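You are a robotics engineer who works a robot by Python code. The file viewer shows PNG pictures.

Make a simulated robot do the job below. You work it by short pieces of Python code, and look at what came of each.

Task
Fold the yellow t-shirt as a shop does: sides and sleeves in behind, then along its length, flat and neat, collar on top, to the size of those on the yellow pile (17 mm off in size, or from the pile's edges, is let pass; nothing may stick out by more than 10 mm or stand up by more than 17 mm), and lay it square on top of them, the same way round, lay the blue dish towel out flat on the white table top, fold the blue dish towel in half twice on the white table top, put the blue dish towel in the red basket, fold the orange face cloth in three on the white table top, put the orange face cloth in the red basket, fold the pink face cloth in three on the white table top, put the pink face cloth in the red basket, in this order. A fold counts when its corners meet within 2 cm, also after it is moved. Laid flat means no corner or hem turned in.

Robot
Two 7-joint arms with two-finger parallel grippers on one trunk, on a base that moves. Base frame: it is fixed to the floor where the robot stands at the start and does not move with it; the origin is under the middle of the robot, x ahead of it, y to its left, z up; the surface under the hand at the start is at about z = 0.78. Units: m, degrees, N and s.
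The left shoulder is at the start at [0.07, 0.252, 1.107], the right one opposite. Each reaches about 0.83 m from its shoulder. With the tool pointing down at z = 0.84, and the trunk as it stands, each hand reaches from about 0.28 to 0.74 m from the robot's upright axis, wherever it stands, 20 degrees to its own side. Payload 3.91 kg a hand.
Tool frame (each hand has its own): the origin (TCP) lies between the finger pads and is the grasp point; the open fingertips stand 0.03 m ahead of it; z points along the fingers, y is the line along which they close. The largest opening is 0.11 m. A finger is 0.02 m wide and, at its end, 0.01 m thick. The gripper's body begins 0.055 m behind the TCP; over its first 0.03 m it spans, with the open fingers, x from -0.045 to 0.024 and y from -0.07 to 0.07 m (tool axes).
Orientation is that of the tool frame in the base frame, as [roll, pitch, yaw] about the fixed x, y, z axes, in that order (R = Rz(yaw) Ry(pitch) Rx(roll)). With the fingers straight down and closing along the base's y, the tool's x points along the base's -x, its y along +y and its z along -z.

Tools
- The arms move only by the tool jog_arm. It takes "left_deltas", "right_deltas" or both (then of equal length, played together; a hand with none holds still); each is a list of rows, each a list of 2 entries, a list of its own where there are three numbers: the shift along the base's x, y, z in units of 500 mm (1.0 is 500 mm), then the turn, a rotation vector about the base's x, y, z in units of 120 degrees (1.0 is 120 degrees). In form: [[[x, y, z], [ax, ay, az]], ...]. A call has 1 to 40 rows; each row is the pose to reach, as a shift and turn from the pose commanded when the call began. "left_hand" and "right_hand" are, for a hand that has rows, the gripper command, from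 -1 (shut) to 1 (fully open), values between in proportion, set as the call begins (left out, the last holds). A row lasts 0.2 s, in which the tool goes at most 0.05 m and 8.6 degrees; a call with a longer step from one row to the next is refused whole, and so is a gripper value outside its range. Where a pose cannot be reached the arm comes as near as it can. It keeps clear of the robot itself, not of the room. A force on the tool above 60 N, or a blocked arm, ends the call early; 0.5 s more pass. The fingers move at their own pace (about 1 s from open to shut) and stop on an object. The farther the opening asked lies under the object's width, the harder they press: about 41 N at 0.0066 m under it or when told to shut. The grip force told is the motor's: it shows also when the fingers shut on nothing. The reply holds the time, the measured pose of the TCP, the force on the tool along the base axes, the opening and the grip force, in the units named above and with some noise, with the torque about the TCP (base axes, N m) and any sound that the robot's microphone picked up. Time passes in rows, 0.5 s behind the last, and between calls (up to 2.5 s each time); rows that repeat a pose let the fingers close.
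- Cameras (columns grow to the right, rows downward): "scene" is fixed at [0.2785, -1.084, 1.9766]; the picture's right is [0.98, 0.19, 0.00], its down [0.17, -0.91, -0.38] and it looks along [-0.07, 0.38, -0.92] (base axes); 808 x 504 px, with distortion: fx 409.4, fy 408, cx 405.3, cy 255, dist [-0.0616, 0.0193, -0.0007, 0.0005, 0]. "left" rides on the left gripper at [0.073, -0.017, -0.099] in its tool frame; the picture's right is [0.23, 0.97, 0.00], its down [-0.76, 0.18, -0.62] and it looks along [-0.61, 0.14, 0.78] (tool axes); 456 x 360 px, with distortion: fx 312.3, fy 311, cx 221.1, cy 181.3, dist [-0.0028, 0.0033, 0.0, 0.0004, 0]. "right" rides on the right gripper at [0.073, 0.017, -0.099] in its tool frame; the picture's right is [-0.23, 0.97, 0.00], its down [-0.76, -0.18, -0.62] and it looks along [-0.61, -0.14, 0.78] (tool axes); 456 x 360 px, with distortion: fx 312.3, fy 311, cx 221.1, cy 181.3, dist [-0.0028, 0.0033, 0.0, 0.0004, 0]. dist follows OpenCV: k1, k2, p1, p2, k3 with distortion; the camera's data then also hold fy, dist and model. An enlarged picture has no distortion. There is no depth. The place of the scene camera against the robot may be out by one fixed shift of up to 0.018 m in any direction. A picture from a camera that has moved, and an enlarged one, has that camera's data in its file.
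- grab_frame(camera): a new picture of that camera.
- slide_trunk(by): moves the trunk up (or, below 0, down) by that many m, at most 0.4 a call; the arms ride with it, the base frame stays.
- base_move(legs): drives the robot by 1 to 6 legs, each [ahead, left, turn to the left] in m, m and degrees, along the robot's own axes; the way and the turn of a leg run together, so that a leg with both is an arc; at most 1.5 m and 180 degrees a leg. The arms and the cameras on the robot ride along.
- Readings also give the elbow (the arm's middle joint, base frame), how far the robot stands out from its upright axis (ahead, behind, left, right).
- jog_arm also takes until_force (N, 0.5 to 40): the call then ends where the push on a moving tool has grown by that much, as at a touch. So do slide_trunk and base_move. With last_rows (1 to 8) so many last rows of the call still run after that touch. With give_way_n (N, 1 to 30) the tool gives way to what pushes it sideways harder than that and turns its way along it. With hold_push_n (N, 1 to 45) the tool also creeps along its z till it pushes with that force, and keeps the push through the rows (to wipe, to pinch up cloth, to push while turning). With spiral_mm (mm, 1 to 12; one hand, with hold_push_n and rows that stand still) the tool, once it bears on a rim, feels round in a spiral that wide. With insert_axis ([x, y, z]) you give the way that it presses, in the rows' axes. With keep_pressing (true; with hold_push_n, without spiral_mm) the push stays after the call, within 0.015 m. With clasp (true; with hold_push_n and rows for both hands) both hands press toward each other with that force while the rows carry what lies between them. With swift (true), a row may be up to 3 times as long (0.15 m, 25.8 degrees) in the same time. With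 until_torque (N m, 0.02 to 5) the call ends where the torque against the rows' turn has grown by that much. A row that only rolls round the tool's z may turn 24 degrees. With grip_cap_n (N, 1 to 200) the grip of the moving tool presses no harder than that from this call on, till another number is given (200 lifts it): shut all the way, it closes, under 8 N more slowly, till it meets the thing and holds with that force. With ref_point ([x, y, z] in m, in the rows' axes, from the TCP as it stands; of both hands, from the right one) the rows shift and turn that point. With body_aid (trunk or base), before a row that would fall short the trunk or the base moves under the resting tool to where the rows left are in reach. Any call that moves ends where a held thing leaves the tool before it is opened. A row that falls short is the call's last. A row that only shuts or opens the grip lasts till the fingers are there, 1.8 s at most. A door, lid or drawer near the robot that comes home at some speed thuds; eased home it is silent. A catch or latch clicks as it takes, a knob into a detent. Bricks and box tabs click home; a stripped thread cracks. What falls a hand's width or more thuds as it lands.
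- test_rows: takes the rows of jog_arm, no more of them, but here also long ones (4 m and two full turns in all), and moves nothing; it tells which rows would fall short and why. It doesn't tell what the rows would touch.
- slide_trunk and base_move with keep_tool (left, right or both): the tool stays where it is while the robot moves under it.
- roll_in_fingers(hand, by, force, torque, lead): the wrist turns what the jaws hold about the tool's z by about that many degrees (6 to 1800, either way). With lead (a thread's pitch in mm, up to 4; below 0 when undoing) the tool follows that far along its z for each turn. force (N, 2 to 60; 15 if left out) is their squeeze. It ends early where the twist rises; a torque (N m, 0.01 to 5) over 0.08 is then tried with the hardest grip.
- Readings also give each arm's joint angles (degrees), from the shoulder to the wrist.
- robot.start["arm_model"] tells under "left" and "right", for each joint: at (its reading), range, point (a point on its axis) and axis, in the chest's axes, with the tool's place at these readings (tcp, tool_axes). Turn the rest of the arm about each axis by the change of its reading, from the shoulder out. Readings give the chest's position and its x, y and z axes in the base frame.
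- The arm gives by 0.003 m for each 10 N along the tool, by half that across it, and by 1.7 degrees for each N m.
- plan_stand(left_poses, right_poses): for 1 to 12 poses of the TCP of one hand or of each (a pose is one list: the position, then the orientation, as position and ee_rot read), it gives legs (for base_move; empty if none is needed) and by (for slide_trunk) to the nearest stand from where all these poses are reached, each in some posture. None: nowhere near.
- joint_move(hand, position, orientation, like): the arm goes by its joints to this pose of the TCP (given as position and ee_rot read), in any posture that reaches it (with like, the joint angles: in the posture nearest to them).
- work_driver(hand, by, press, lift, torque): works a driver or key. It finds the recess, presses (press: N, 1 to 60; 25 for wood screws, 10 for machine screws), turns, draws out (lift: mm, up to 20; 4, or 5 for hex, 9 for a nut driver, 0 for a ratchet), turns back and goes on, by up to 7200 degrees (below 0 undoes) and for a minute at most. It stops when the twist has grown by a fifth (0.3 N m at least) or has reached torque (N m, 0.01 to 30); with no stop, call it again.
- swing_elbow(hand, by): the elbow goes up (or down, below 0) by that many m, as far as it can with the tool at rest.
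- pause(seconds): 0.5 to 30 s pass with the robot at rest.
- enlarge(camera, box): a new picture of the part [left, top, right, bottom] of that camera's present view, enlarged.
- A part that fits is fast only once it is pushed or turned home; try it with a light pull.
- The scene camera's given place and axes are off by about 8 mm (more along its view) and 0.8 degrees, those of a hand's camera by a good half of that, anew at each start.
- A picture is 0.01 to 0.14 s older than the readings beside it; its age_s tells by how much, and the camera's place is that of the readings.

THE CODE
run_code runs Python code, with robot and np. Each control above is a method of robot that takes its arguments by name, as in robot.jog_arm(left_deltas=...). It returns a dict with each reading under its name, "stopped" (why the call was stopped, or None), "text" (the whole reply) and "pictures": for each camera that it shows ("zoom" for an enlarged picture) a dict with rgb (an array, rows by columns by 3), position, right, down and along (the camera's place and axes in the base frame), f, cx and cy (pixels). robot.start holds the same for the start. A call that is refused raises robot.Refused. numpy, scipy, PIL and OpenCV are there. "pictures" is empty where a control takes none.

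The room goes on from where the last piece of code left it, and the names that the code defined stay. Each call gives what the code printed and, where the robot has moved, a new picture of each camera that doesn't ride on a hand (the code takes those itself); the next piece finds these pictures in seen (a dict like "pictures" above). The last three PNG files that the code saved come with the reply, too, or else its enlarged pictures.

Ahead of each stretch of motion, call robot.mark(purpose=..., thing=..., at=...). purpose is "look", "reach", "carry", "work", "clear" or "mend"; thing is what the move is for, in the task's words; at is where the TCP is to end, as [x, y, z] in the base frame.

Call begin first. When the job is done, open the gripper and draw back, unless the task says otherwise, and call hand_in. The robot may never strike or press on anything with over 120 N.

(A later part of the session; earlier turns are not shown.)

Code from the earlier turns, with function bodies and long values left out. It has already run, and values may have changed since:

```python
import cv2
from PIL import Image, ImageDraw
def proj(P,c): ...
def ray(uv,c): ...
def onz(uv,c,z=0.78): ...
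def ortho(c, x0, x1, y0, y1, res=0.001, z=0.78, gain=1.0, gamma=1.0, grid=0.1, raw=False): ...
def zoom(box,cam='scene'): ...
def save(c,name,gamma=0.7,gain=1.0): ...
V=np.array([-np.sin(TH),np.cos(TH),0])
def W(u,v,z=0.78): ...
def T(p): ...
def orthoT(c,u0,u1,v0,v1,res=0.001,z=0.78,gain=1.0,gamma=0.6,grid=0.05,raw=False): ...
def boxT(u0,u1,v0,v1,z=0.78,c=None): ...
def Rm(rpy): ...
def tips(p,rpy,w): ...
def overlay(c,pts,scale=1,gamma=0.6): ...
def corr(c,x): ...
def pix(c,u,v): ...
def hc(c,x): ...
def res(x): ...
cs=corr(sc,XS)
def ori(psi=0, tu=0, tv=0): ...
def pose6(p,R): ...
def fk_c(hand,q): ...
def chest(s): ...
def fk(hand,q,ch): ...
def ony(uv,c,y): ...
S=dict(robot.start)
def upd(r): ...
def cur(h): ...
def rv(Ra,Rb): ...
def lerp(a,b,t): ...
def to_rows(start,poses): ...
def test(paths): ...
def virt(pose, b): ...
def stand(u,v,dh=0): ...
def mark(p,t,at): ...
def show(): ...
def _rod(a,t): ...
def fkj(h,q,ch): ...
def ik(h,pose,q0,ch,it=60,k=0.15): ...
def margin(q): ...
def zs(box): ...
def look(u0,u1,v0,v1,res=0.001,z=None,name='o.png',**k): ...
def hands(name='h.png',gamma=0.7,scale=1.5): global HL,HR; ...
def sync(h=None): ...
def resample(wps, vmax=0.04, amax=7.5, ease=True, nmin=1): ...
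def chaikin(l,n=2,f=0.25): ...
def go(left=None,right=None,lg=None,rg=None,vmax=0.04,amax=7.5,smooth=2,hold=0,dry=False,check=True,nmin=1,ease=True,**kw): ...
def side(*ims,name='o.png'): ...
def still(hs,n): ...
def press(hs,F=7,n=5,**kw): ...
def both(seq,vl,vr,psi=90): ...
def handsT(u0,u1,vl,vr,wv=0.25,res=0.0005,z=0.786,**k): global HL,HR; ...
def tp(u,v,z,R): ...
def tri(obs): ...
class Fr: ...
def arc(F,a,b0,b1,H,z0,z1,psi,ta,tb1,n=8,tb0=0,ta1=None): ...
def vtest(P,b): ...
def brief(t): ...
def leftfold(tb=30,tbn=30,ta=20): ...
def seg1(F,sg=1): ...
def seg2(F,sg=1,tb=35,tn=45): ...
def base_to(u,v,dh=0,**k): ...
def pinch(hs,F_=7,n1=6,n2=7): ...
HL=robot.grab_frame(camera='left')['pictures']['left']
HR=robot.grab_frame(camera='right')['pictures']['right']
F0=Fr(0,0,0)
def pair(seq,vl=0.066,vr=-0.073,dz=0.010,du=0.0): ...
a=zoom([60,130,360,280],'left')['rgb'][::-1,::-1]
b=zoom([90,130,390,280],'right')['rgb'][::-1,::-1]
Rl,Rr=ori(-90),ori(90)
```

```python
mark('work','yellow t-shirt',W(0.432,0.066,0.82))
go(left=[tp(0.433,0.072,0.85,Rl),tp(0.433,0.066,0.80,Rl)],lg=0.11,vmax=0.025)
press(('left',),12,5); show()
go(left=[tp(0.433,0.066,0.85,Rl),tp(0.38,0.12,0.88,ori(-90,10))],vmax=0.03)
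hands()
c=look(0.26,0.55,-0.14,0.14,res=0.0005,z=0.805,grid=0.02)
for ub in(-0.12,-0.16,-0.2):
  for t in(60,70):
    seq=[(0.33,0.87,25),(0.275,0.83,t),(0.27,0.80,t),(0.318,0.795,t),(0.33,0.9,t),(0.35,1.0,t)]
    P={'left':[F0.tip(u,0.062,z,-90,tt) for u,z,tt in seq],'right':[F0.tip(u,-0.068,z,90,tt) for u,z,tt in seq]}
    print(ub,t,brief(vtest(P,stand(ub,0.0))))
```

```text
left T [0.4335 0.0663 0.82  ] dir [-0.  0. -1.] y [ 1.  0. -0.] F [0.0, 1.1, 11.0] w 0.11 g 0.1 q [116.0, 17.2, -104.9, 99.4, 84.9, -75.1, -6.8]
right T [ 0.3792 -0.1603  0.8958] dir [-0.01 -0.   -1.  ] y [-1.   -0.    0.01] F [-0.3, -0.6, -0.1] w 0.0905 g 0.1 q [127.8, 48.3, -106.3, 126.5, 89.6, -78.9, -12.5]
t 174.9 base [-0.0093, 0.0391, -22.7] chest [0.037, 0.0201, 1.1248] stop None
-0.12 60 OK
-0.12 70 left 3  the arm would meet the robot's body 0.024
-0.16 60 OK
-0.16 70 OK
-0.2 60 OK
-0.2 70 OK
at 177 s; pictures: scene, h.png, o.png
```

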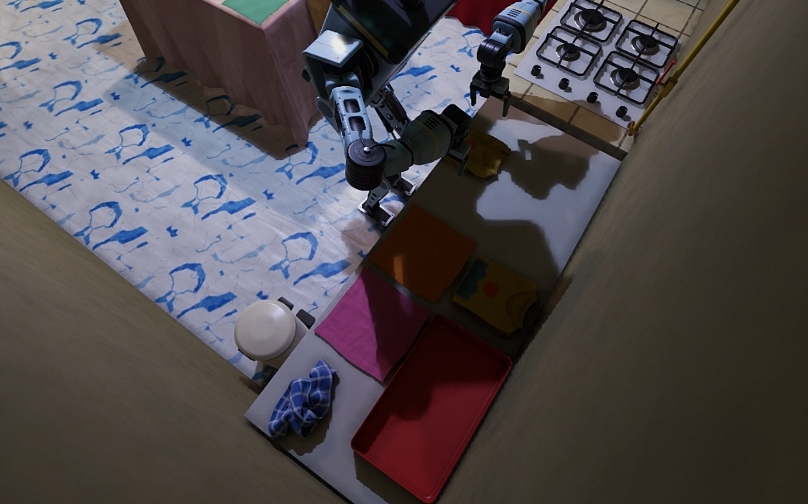

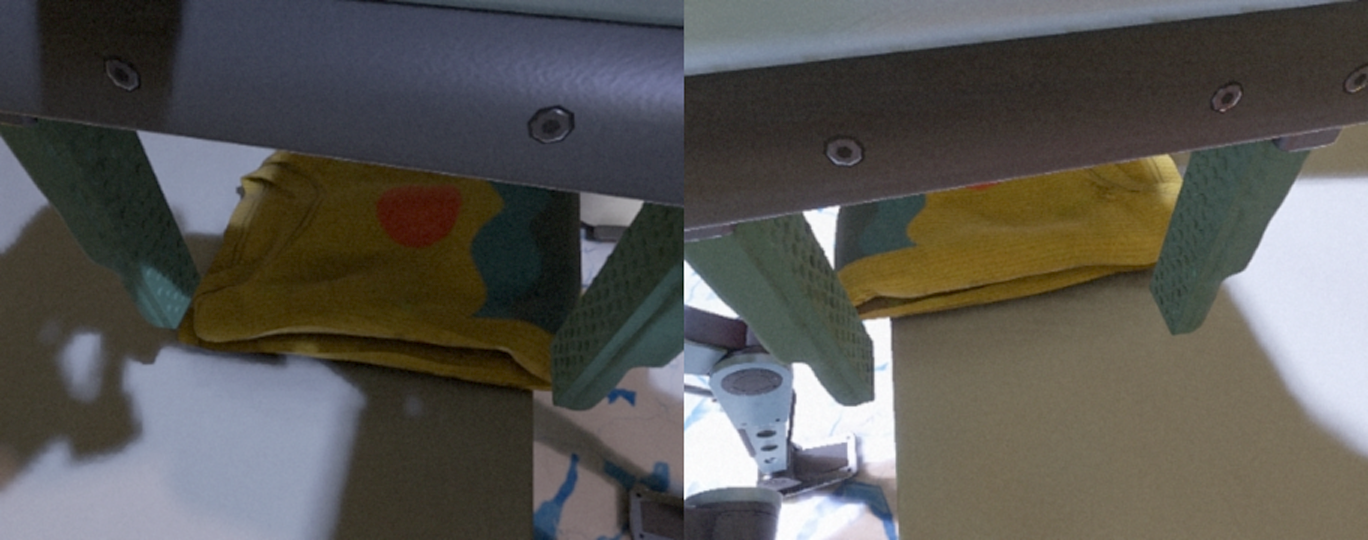

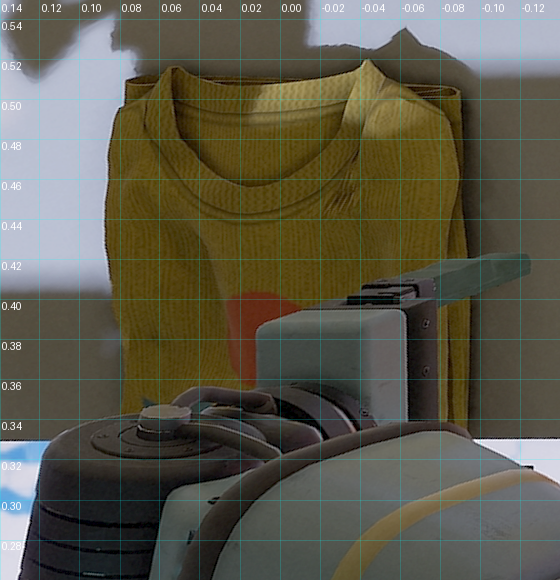

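```python
mark('reach','yellow t-shirt',W(0.295,0.0625,0.81))
base_to(-0.16,0.0)
def pr2(seq,vl,vr,dl=0,dr=0): return dict(left=[F0.tip(u+dl,vl,z,-90,t) for u,z,t in seq],right=[F0.tip(u+dr,vr,z,90,t) for u,z,t in seq])
P=pr2([(0.265,0.85,45),(0.275,0.802,70)],0.0625,-0.0655)
P['left'][0]=F0.tip(0.265,0.075,0.85,-90,45); P['right'][0]=F0.tip(0.265,-0.10,0.85,90,45)
go(**P,lg=0.075,rg=0.075,vmax=0.035)
show(); hands()
side(orthoT(HL,0.26,0.42,-0.02,0.14,res=0.0003,z=0.79,grid=0.02),orthoT(HR,0.26,0.42,-0.14,0.02,res=0.0003,z=0.79,grid=0.02),name='ho.png')
c=look(0.2,0.55,-0.16,0.16,res=0.0005,z=0.80,grid=0.02)
```

```text
base at [-0.155 -0.001  0.   ] -22.9
left T [0.2466 0.0628 0.8109] dir [ 0.94  0.   -0.34] y [ 0.34 -0.    0.94] F [0.0, 0.3, 0.1] w 0.0749 g 0.1 q [109.7, 4.3, -136.1, 126.1, 5.0, -115.2, 48.1]
right T [ 0.2468 -0.0656  0.8116] dir [ 0.94 -0.01 -0.34] y [-0.34  0.   -0.94] F [-0.1, -0.5, -0.3] w 0.0753 g 0.0 q [106.2, 8.8, -133.1, 126.8, -0.3, -115.6, 42.3]
t 181.0 base [-0.1438, 0.0588, -22.9] chest [-0.0968, 0.0421, 1.1255] stop None
at 181 s; pictures: scene, h.png, ho.png, o.png
```

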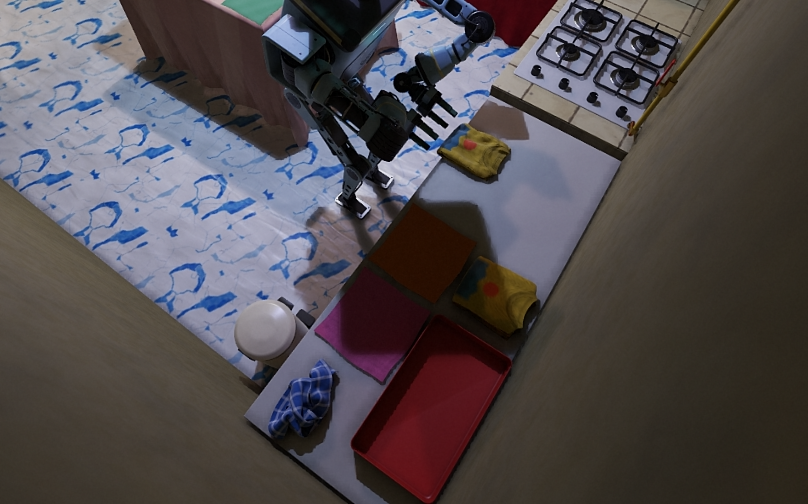

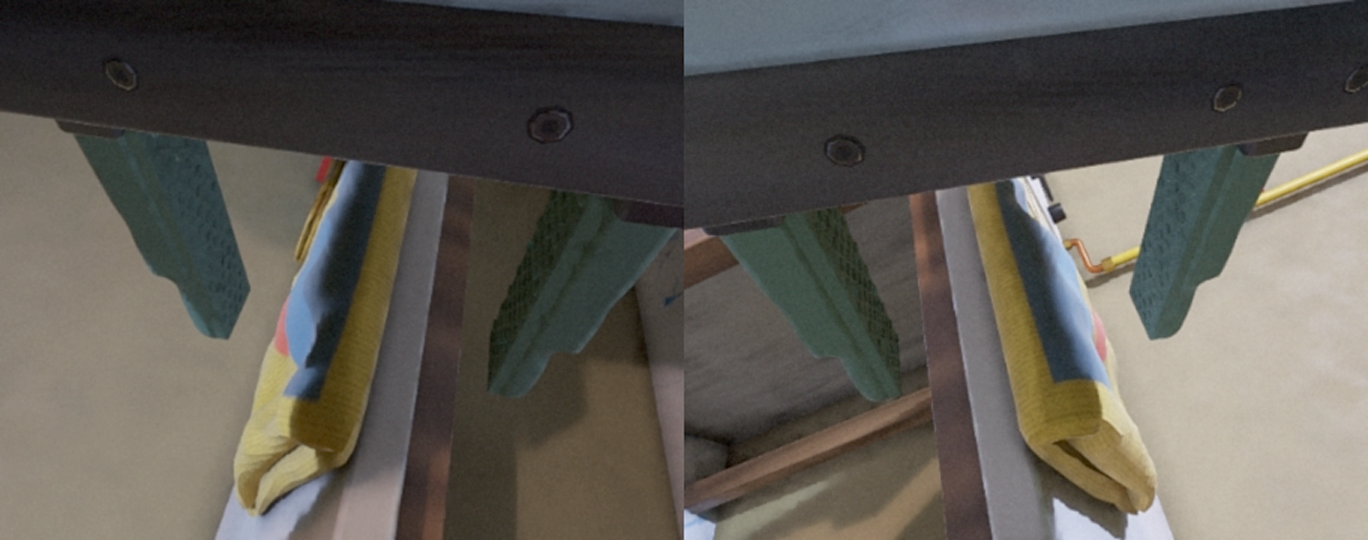

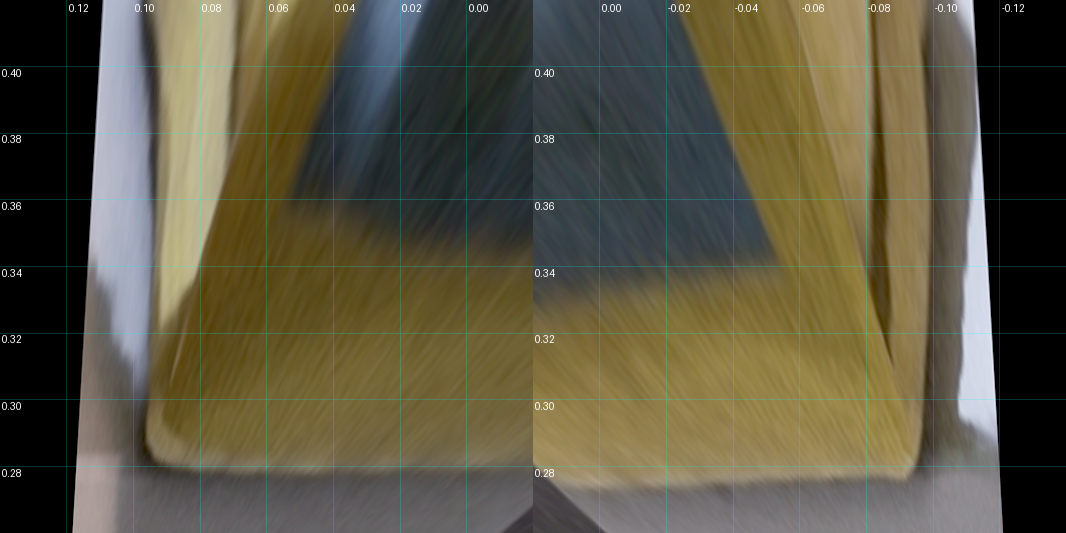

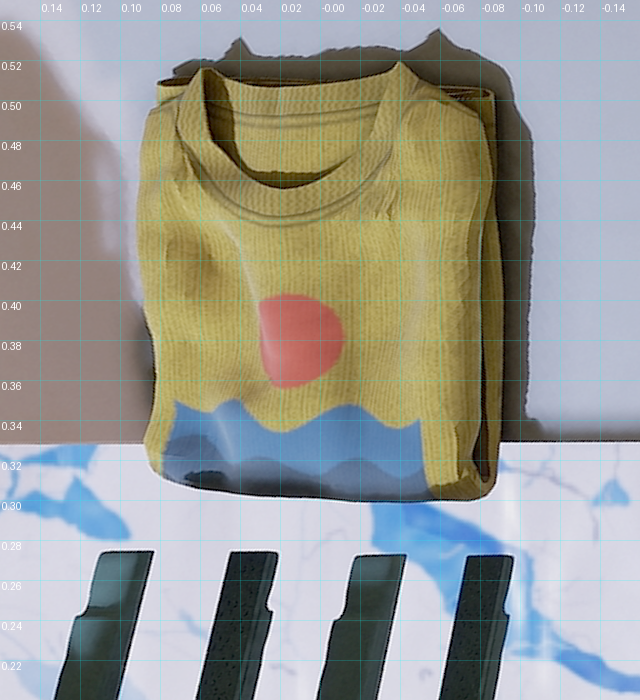

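```python
go(**pr2([(0.324,0.801,69)],0.0635,-0.0655),vmax=0.02)
hands('h0.png')
r=upd(robot.jog_arm(**still(('left','right'),7),left_hand=-1,right_hand=-1,grip_cap_n=20))
show(); hands()
```

```text
left T [0.2958 0.0634 0.8113] dir [ 0.93  0.   -0.36] y [0.36 0.   0.93] F [-0.4, 0.2, 0.1] w 0.0062 g 29.3 q [113.9, 7.5, -134.8, 121.4, 6.6, -104.5, 46.5]
right T [ 0.2959 -0.0653  0.8113] dir [ 0.93  0.   -0.36] y [-0.36 -0.   -0.93] F [-0.1, -0.4, -0.2] w 0.0074 g 24.8 q [109.7, 12.3, -130.9, 122.0, 1.3, -104.9, 39.9]
t 186.6 base [-0.1438, 0.0588, -22.9] chest [-0.0966, 0.0419, 1.1243] stop None
at 187 s; pictures: scene, h0.png, h.png
```

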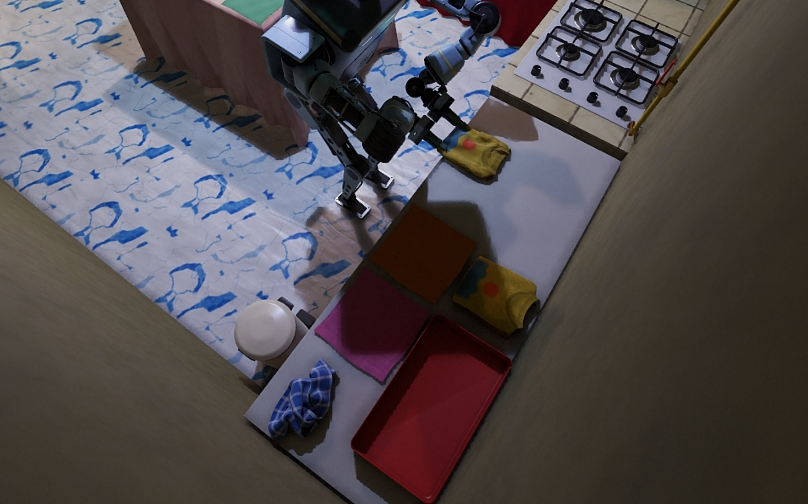

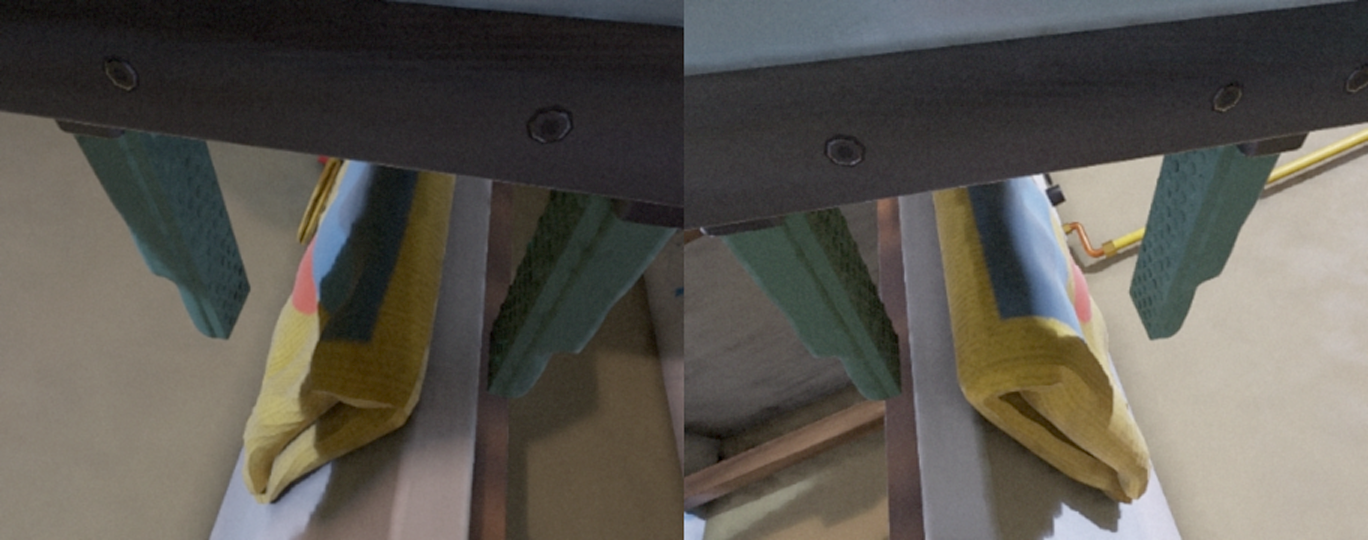

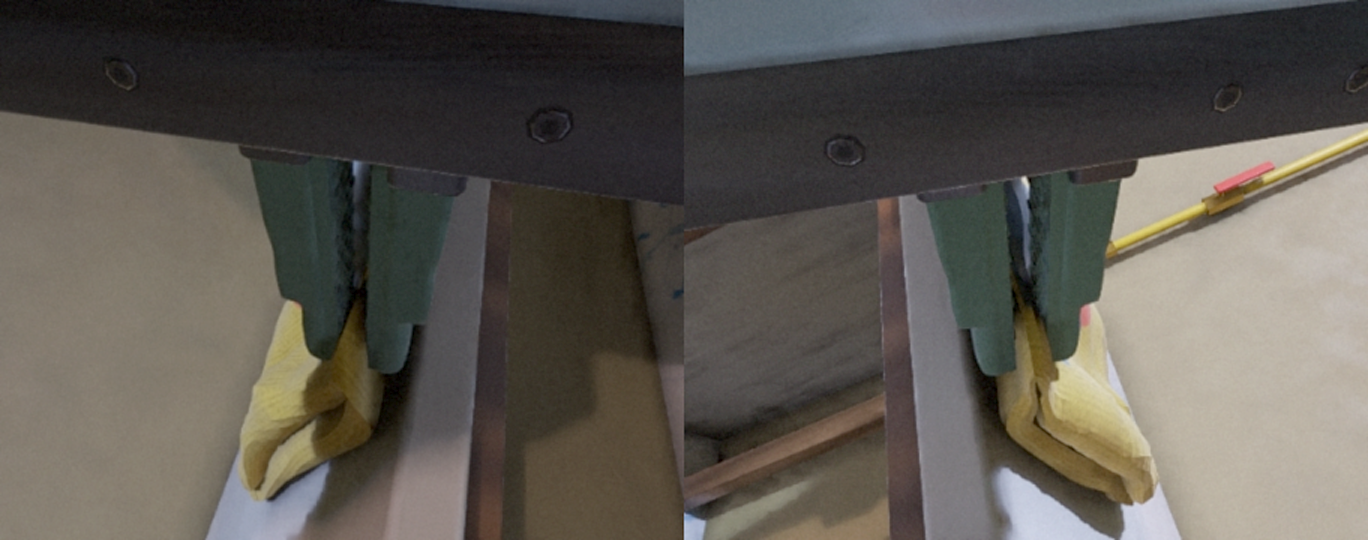

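```python
c_held=look(0.24,0.55,-0.14,0.14,res=0.0005,z=0.80,grid=0.02,name='o0.png')
mark('carry','yellow t-shirt',W(0.615,-0.355,0.845))
go(**pr2([(0.326,0.83,68),(0.345,0.93,64),(0.385,1.035,60)],0.0635,-0.0655),vmax=0.022)
show(); hands()
save(zoom([380,30,560,190]),'a.png',gamma=0.6)
```

```text
left T [0.3589 0.0636 1.0496] dir [ 0.87 -0.   -0.5 ] y [0.5  0.   0.87] F [-0.1, 0.0, -0.1] w 0.0062 g 28.6 q [143.2, 23.0, -107.9, 126.7, 44.9, -86.8, 20.5]
right T [ 0.3592 -0.0652  1.0498] dir [ 0.87  0.   -0.5 ] y [-0.5   0.   -0.87] F [-0.1, 0.2, -0.8] w 0.0074 g 25.2 q [136.3, 25.7, -101.4, 127.4, 41.7, -91.4, 15.2]
t 189.7 base [-0.1438, 0.0589, -22.9] chest [-0.0965, 0.042, 1.1246] stop None
at 191 s; pictures: scene, o0.png, h.png, a.png
```

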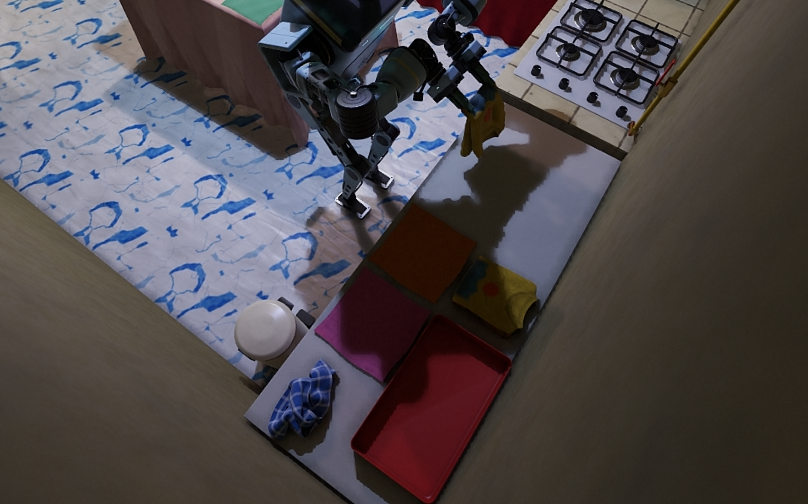

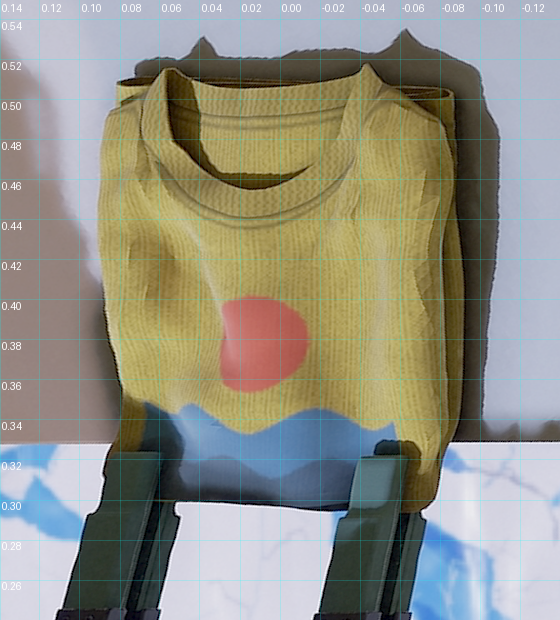

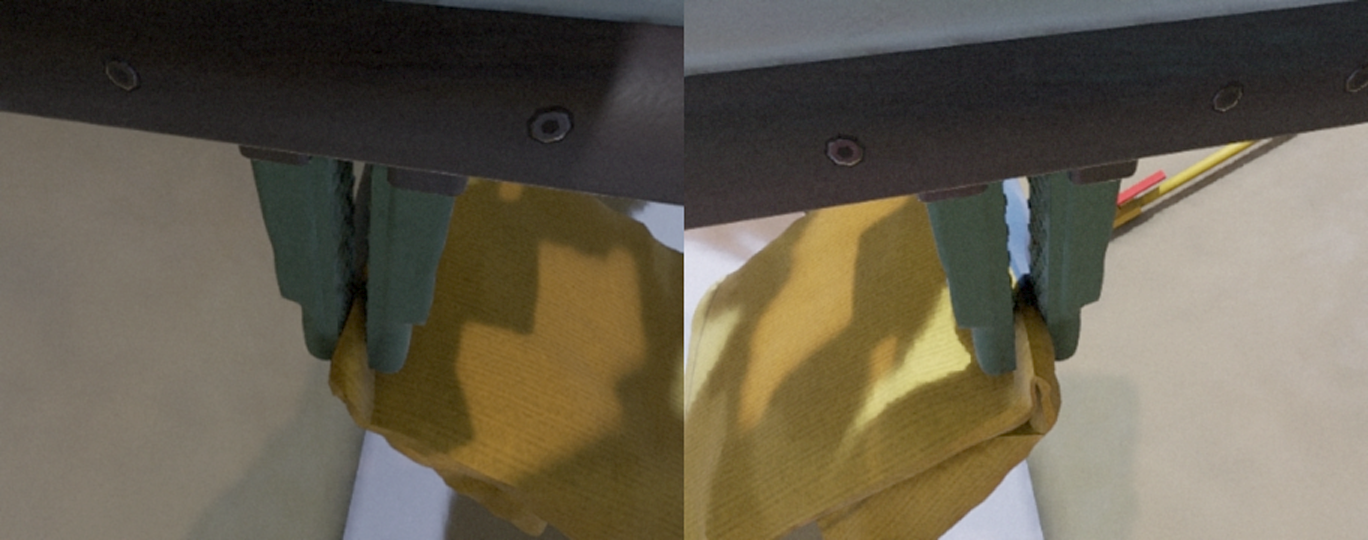

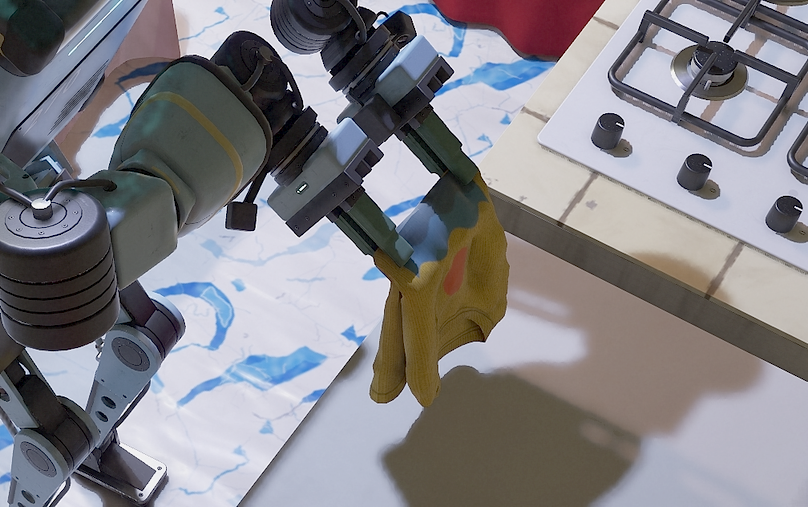

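```python
def onv(uv,c,v):
    d=ray(uv,c); p=np.asarray(c['position']); return T(p+d*(v-p@V)/(d@V)).round(4)
ca=zs([380,30,560,190])
print('hem',onv((378,402),ca,-0.085),'shoulder',onv((427,405),ca,-0.08),'collar L',onv((485,341),ca,0.055))
base_to(0.05,-0.42)
show(); hands()
cb=zs([400,170,580,350]); save(cb,'a.png',gamma=0.6)
P=pr2([(0.75,1.0,60),(0.64,0.835,60)],-0.357,-0.486)
for h in P:
    q=S[h+'_joint angles']
    for p in P[h]:
        q,e,pts=ik(h,p,q,chest(S),k=0.05); print(h,q.round(),round(e,4),'elbow',T(pts[3]).round(3),'wrist',T(pts[5]).round(3))
```

```text
hem [ 0.4012 -0.085   0.8572] shoulder [ 0.4527 -0.08    0.8869] collar L [0.4558 0.055  0.8529]
base at [ 0.05  -0.407  0.   ] -22.9
left T [ 0.5636 -0.3472  1.0496] dir [ 0.87 -0.   -0.5 ] y [ 0.5  -0.    0.87] F [-0.1, 0.0, -0.3] w 0.0062 g 28.8 q [143.2, 23.0, -107.9, 126.7, 44.9, -86.8, 20.5]
right T [ 0.5638 -0.4762  1.0496] dir [ 0.87 -0.   -0.5 ] y [-0.5   0.   -0.87] F [0.0, 0.0, -0.8] w 0.0074 g 25.9 q [136.3, 25.7, -101.5, 127.4, 41.6, -91.5, 15.3]
t 196.2 base [-0.1117, -0.3947, -22.9] chest [-0.0664, -0.4146, 1.1246] stop None
left [124.  19. -98.  93.  34. -72.  -3.] 0.0 elbow [ 0.44  -0.074  1.141] wrist [ 0.56  -0.357  1.11 ]
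left [ 101.   22. -101.  108.    8.  -84.    9.] 0.0 elbow [ 0.42  -0.057  1.013] wrist [ 0.45  -0.357  0.945]
right [121.  24. -94.  95.  33. -72.  -6.] 0.0 elbow [ 0.433 -0.767  1.128] wrist [ 0.56  -0.486  1.11 ]
right [ 98.  27. -98. 111.   6. -83.   6.] 0.0 elbow [ 0.406 -0.786  1.004] wrist [ 0.45  -0.486  0.945]
at 197 s; pictures: scene, h.png, a.png
```

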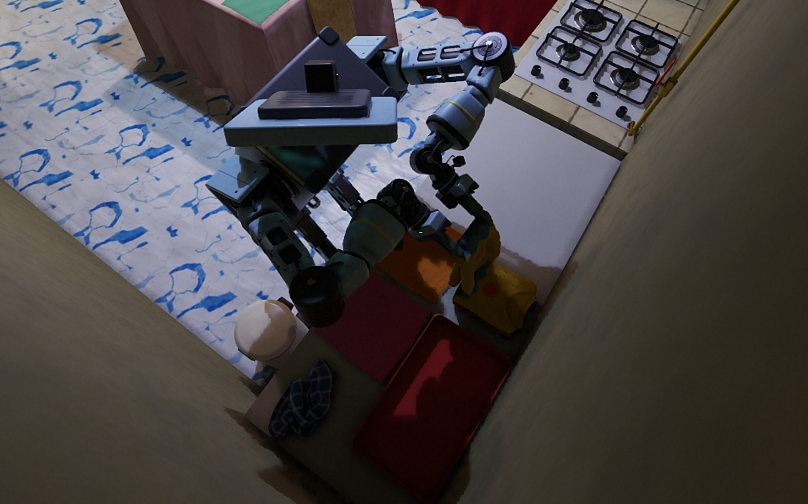

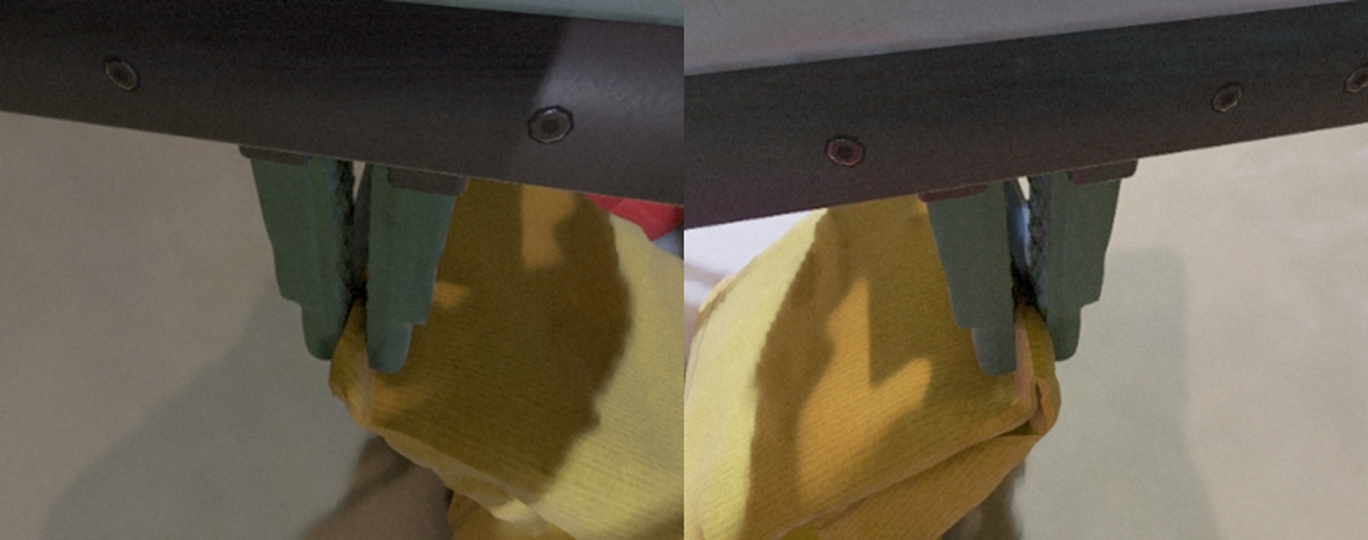

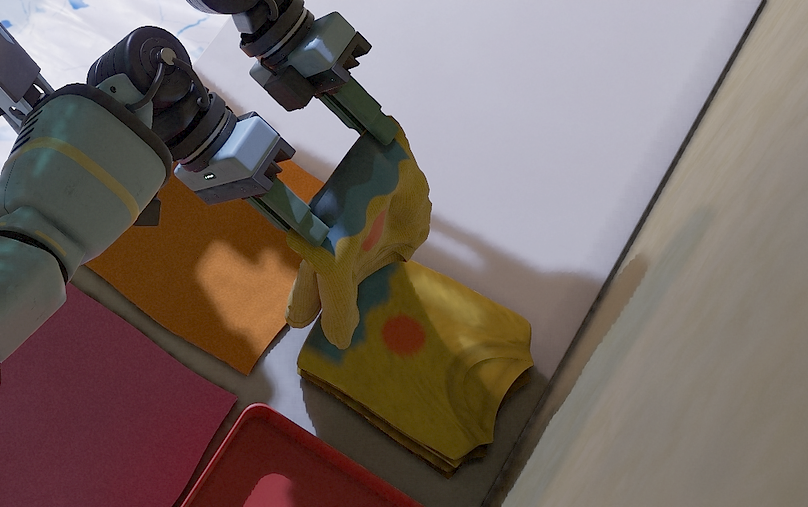

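```python
def ftips(h):
    p,R=cur(h); return tips(p,S[h+'_ee_rot'],S[h+'_grip_width'])
def chk(hs=('left','right'),pad=22,name='a.png'):
    ims=[]
    for h in hs:
        t=ftips(h); uv=proj(t,cs).mean(0)
        c=zs([int(uv[0]-pad*1.6),int(uv[1]-pad),int(uv[0]+pad*1.6),int(uv[1]+pad)])
        ims.append(overlay(c,t,1,0.5)); print(h,'mm/px',round(float(np.linalg.norm(t.mean(0)-c['position'])/c['f']*1000),3))
    side(*ims,name=name)
chk()
```

```text
left mm/px 0.231
right mm/px 0.22
at 197 s; pictures: a.png
```

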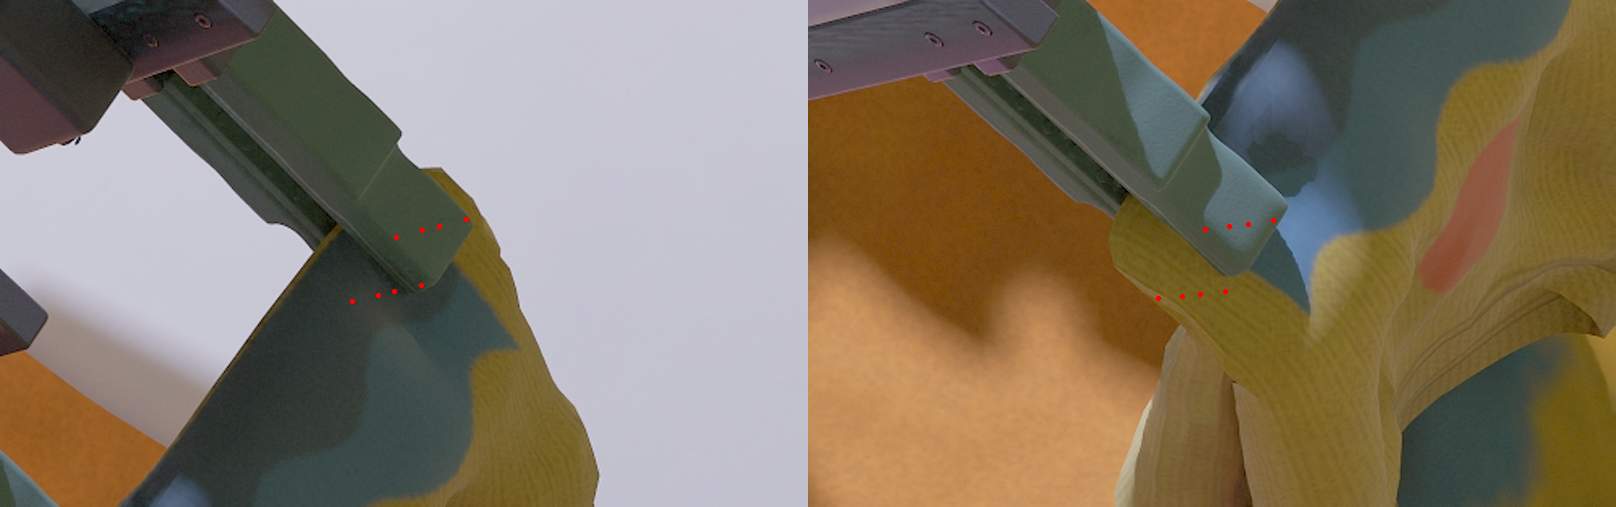

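```python
vm=-0.419
def pp(seq,vm=vm): return pr2(seq,vm+0.0645,vm-0.0645,dl=-0.001,dr=0.001)
go(**pp([(0.70,1.04,60),(0.80,1.035,58),(0.808,1.01,57)]),vmax=0.025)
save(zs([450,210,590,350]),'a0.png',gamma=0.55)
go(**pp([(0.803,0.988,57),(0.765,0.958,58),(0.725,0.92,59)]),vmax=0.014)
show(); hands(); save(zs([450,210,590,350]),'a.png',gamma=0.55)
```

```text
left T [ 0.6981 -0.355   0.9353] dir [ 0.86  0.   -0.52] y [0.52 0.   0.86] F [-0.1, 0.1, 0.1] w 0.0062 g 28.9 q [126.4, 17.3, -114.0, 96.9, 31.0, -68.3, 13.6]
right T [ 0.7005 -0.4835  0.9355] dir [ 0.86  0.   -0.51] y [-0.51  0.   -0.86] F [-0.2, -0.3, -0.7] w 0.0074 g 24.9 q [121.6, 22.3, -107.9, 98.5, 27.5, -69.3, 8.1]
t 202.6 base [-0.1116, -0.3949, -22.9] chest [-0.0662, -0.4152, 1.125] stop None
at 203 s; pictures: scene, a0.png, h.png, a.png
```

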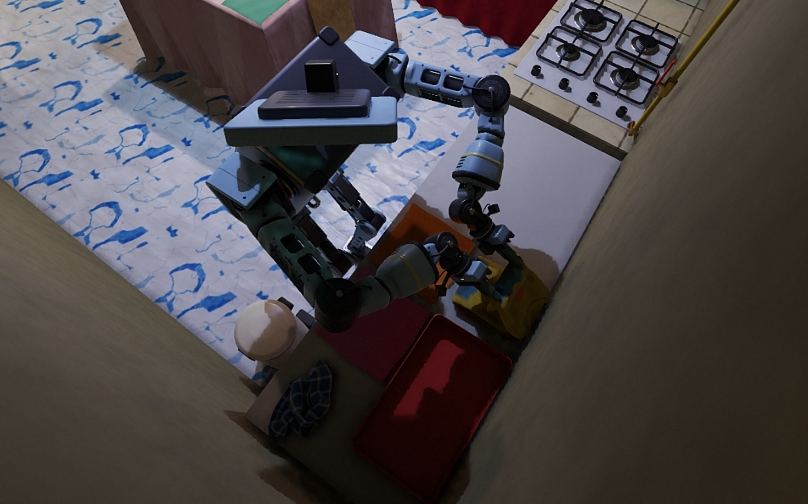

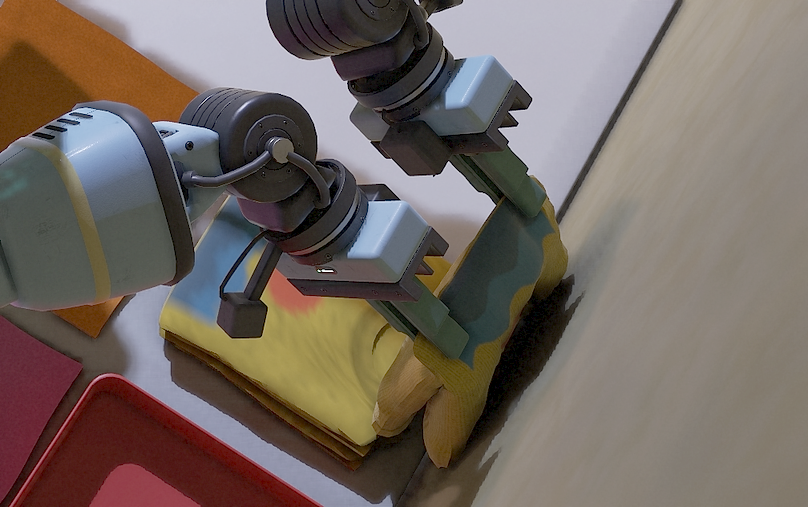

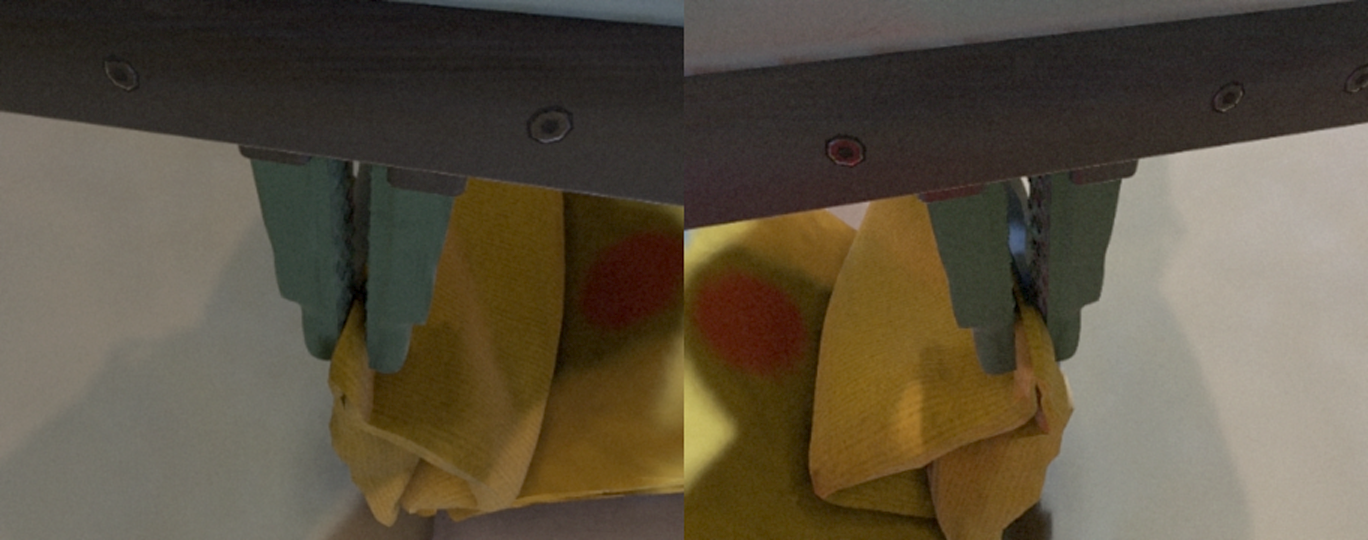

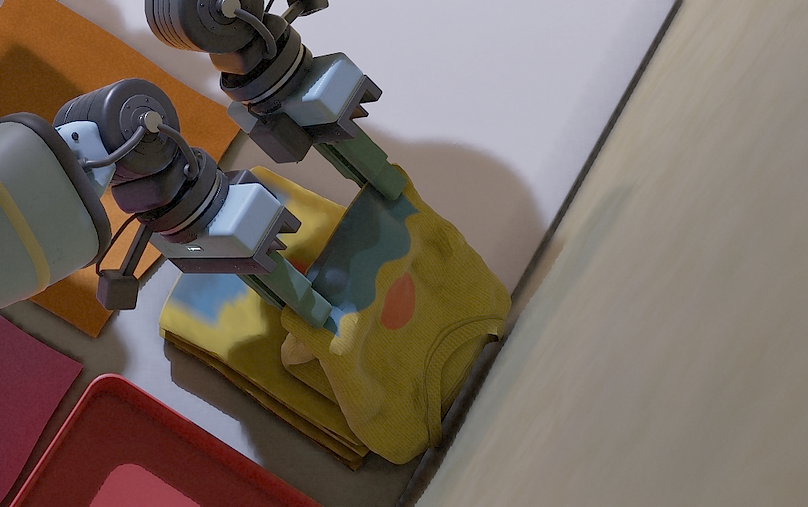

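```python
go(**pp([(0.69,0.90,60),(0.66,0.868,61),(0.646,0.838,62)]),vmax=0.014)
show(); hands()
c=look(0.56,0.88,-0.58,-0.27,res=0.0004,z=0.83,grid=0.02,gamma=0.5,gain=1.2)
```

```text
left T [ 0.619  -0.3552  0.8518] dir [ 0.88  0.   -0.47] y [0.47 0.   0.88] F [-0.2, 0.2, 0.4] w 0.0062 g 29.0 q [118.1, 16.3, -120.9, 108.1, 15.8, -80.8, 28.2]
right T [ 0.6204 -0.4838  0.8516] dir [ 0.88  0.   -0.47] y [-0.47  0.   -0.88] F [-0.4, -0.3, -0.2] w 0.0074 g 24.9 q [112.8, 22.6, -114.8, 109.9, 11.4, -80.5, 21.4]
t 205.1 base [-0.1117, -0.395, -22.9] chest [-0.0663, -0.4153, 1.124] stop None
at 206 s; pictures: scene, h.png, o.png
```

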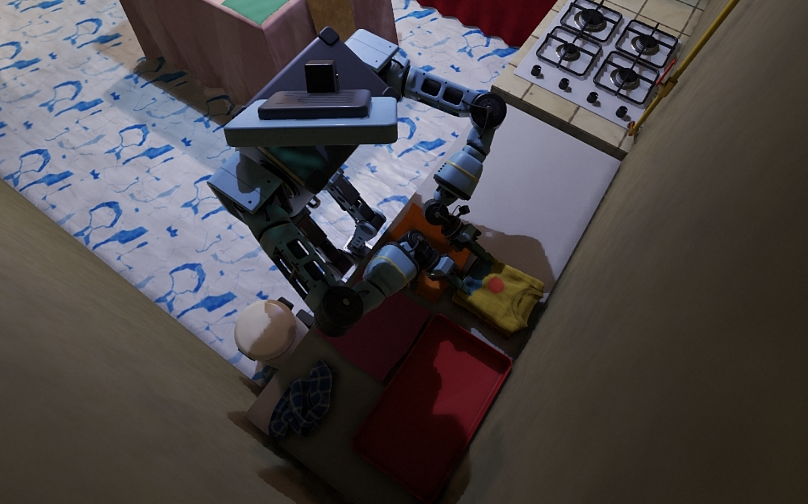

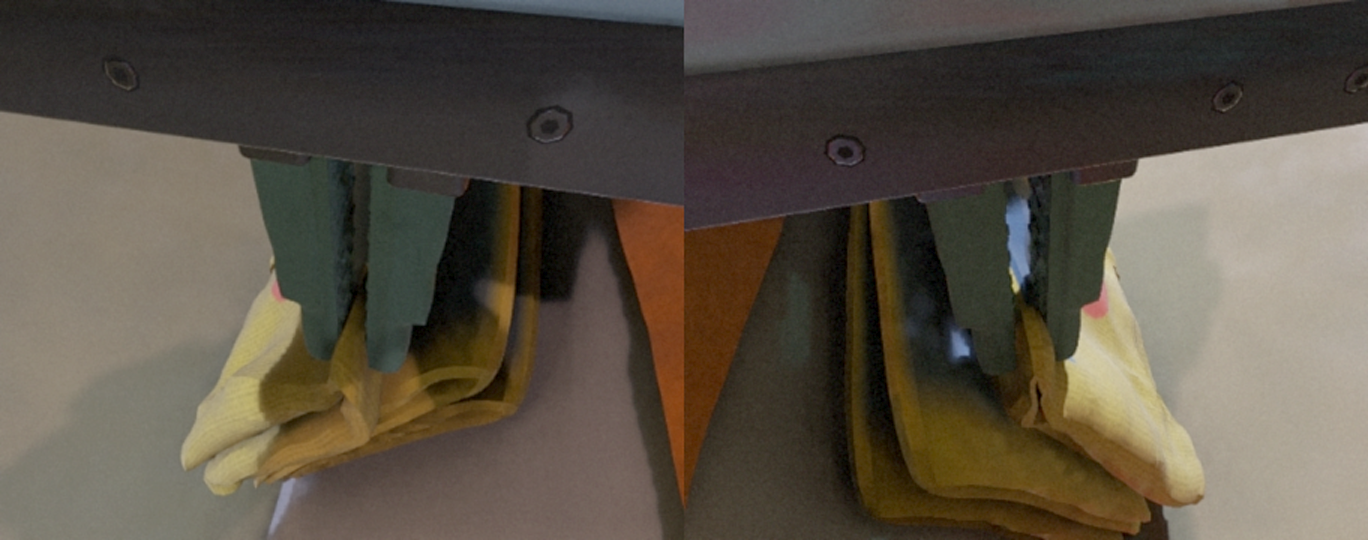

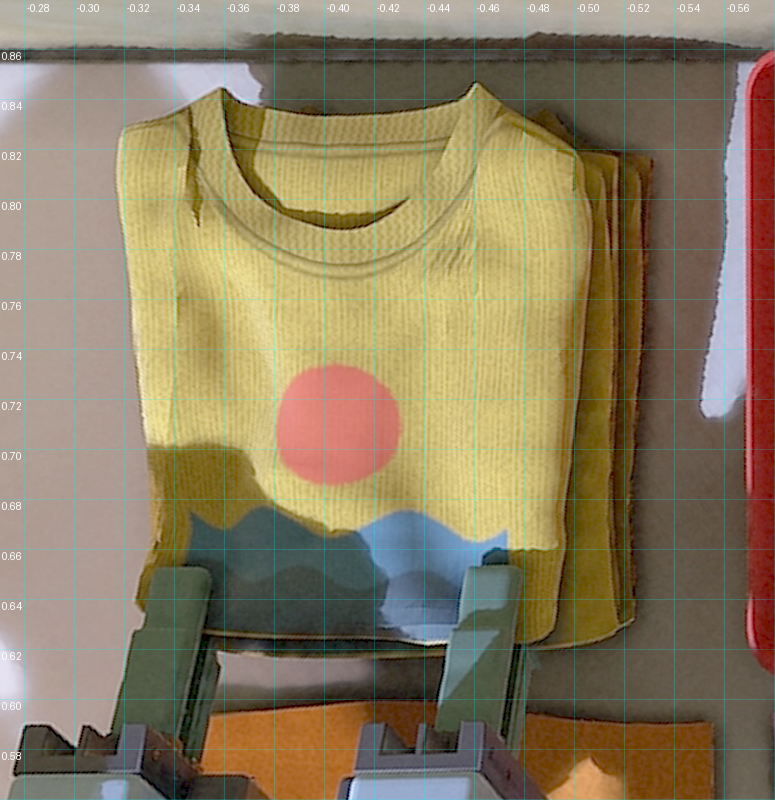

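```python
go(left=[F0.tip(0.635,-0.368,0.836,-87.5,62)],right=[F0.tip(0.6425,-0.4965,0.836,92.5,62)],vmax=0.005)
show(); hands()
c=look(0.56,0.88,-0.58,-0.27,res=0.0004,z=0.83,grid=0.02,gamma=0.5,gain=1.2)
```

```text
left T [ 0.6085 -0.3687  0.8501] dir [ 0.88  0.   -0.47] y [0.47 0.04 0.88] F [0.0, 0.3, 0.2] w 0.0062 g 29.2 q [116.5, 14.5, -119.5, 108.2, 15.7, -83.4, 30.1]
right T [ 0.616  -0.4972  0.8497] dir [ 0.88  0.   -0.47] y [-0.47 -0.05 -0.88] F [0.3, 0.0, -0.3] w 0.0074 g 24.6 q [113.3, 24.6, -116.3, 111.8, 9.9, -80.3, 19.8]
t 210.3 base [-0.1116, -0.3949, -22.9] chest [-0.0663, -0.4152, 1.1241] stop None
at 211 s; pictures: scene, h.png, o.png
```

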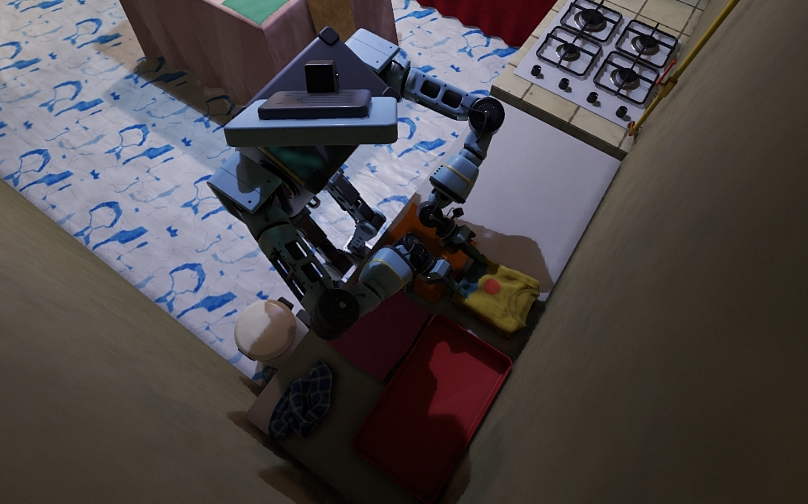

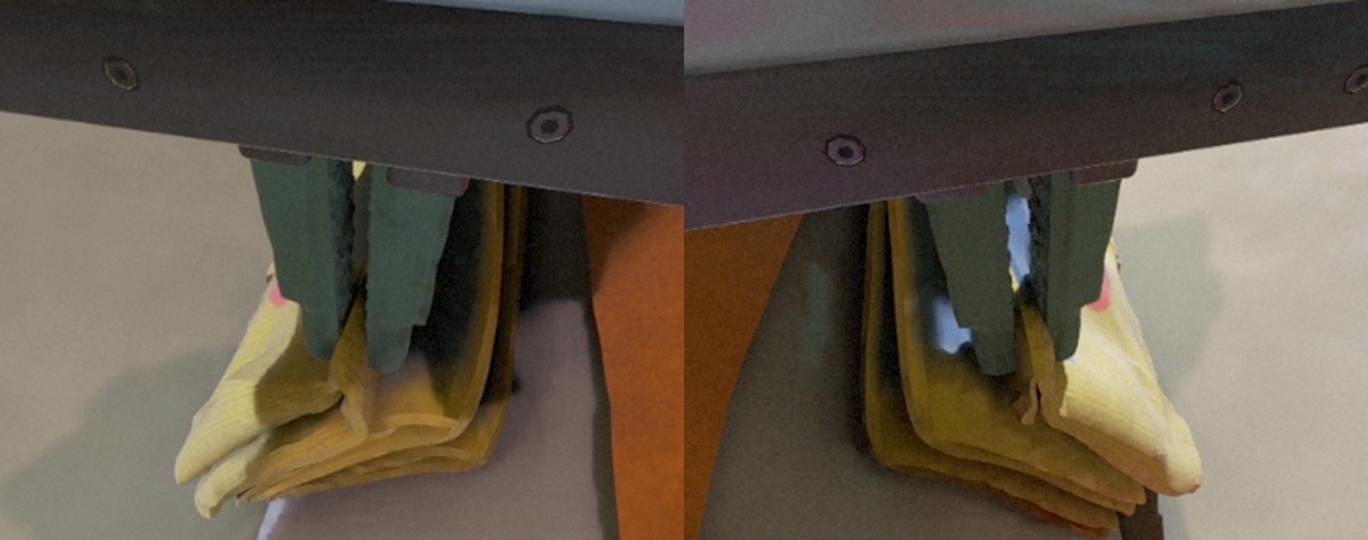

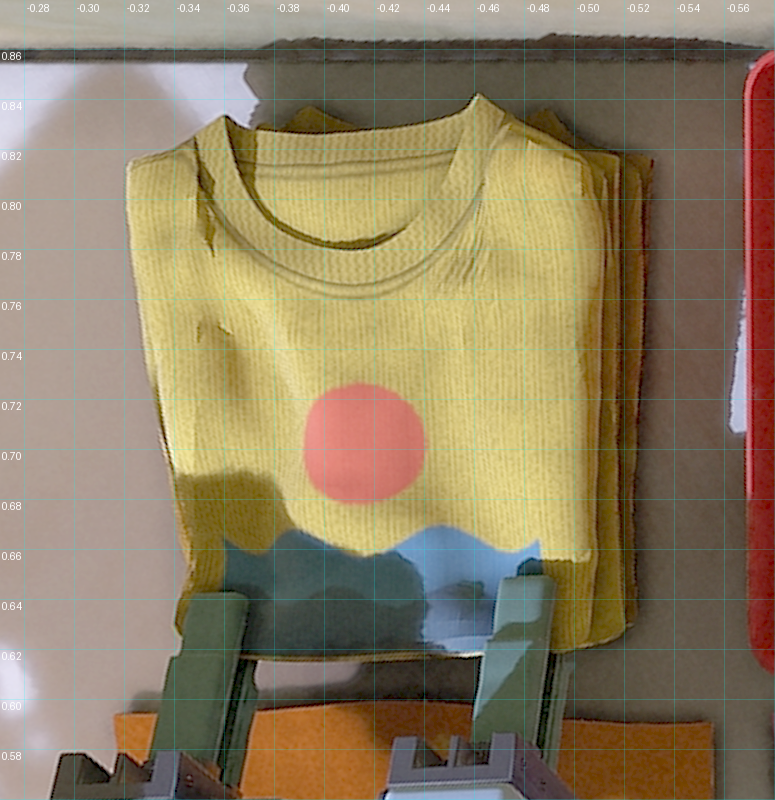

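```python
zl=zoom([230,0,380,120],'left'); zr=zoom([80,0,230,120],'right')
def vgrid(c,u,vs,zz,scale=2):
    im=(np.clip((c['rgb']/255.)**0.55,0,1)*255).astype(np.uint8)
    I=Image.fromarray(im).resize((im.shape[1]*scale,im.shape[0]*scale),Image.BICUBIC).rotate(180); D=ImageDraw.Draw(I,'RGBA')
    f=lambda P:(I.width-1-(proj(P,c)[0]+.5)*scale+.5,I.height-1-(proj(P,c)[1]+.5)*scale+.5)
    for v in vs: D.line([f(W(u,v,zz[0])),f(W(u,v,zz[-1]))],fill=(0,255,255,120)); D.text(f(W(u,v,zz[-1])),f'{v:.2f}',fill=(255,0,0,255))
    for z in zz: D.line([f(W(u,vs[0],z)),f(W(u,vs[-1],z))],fill=(0,255,255,120)); D.text(f(W(u,vs[0],z)),f'{z:.2f}',fill=(255,0,0,255))
    return I
side(vgrid(zl,0.812,np.arange(-0.30,-0.371,-0.01),np.arange(0.78,0.861,0.01)),vgrid(zr,0.815,np.arange(-0.54,-0.469,0.01),np.arange(0.78,0.861,0.01)),name='a.png')
```

```text
at 211 s; pictures: a.png
```

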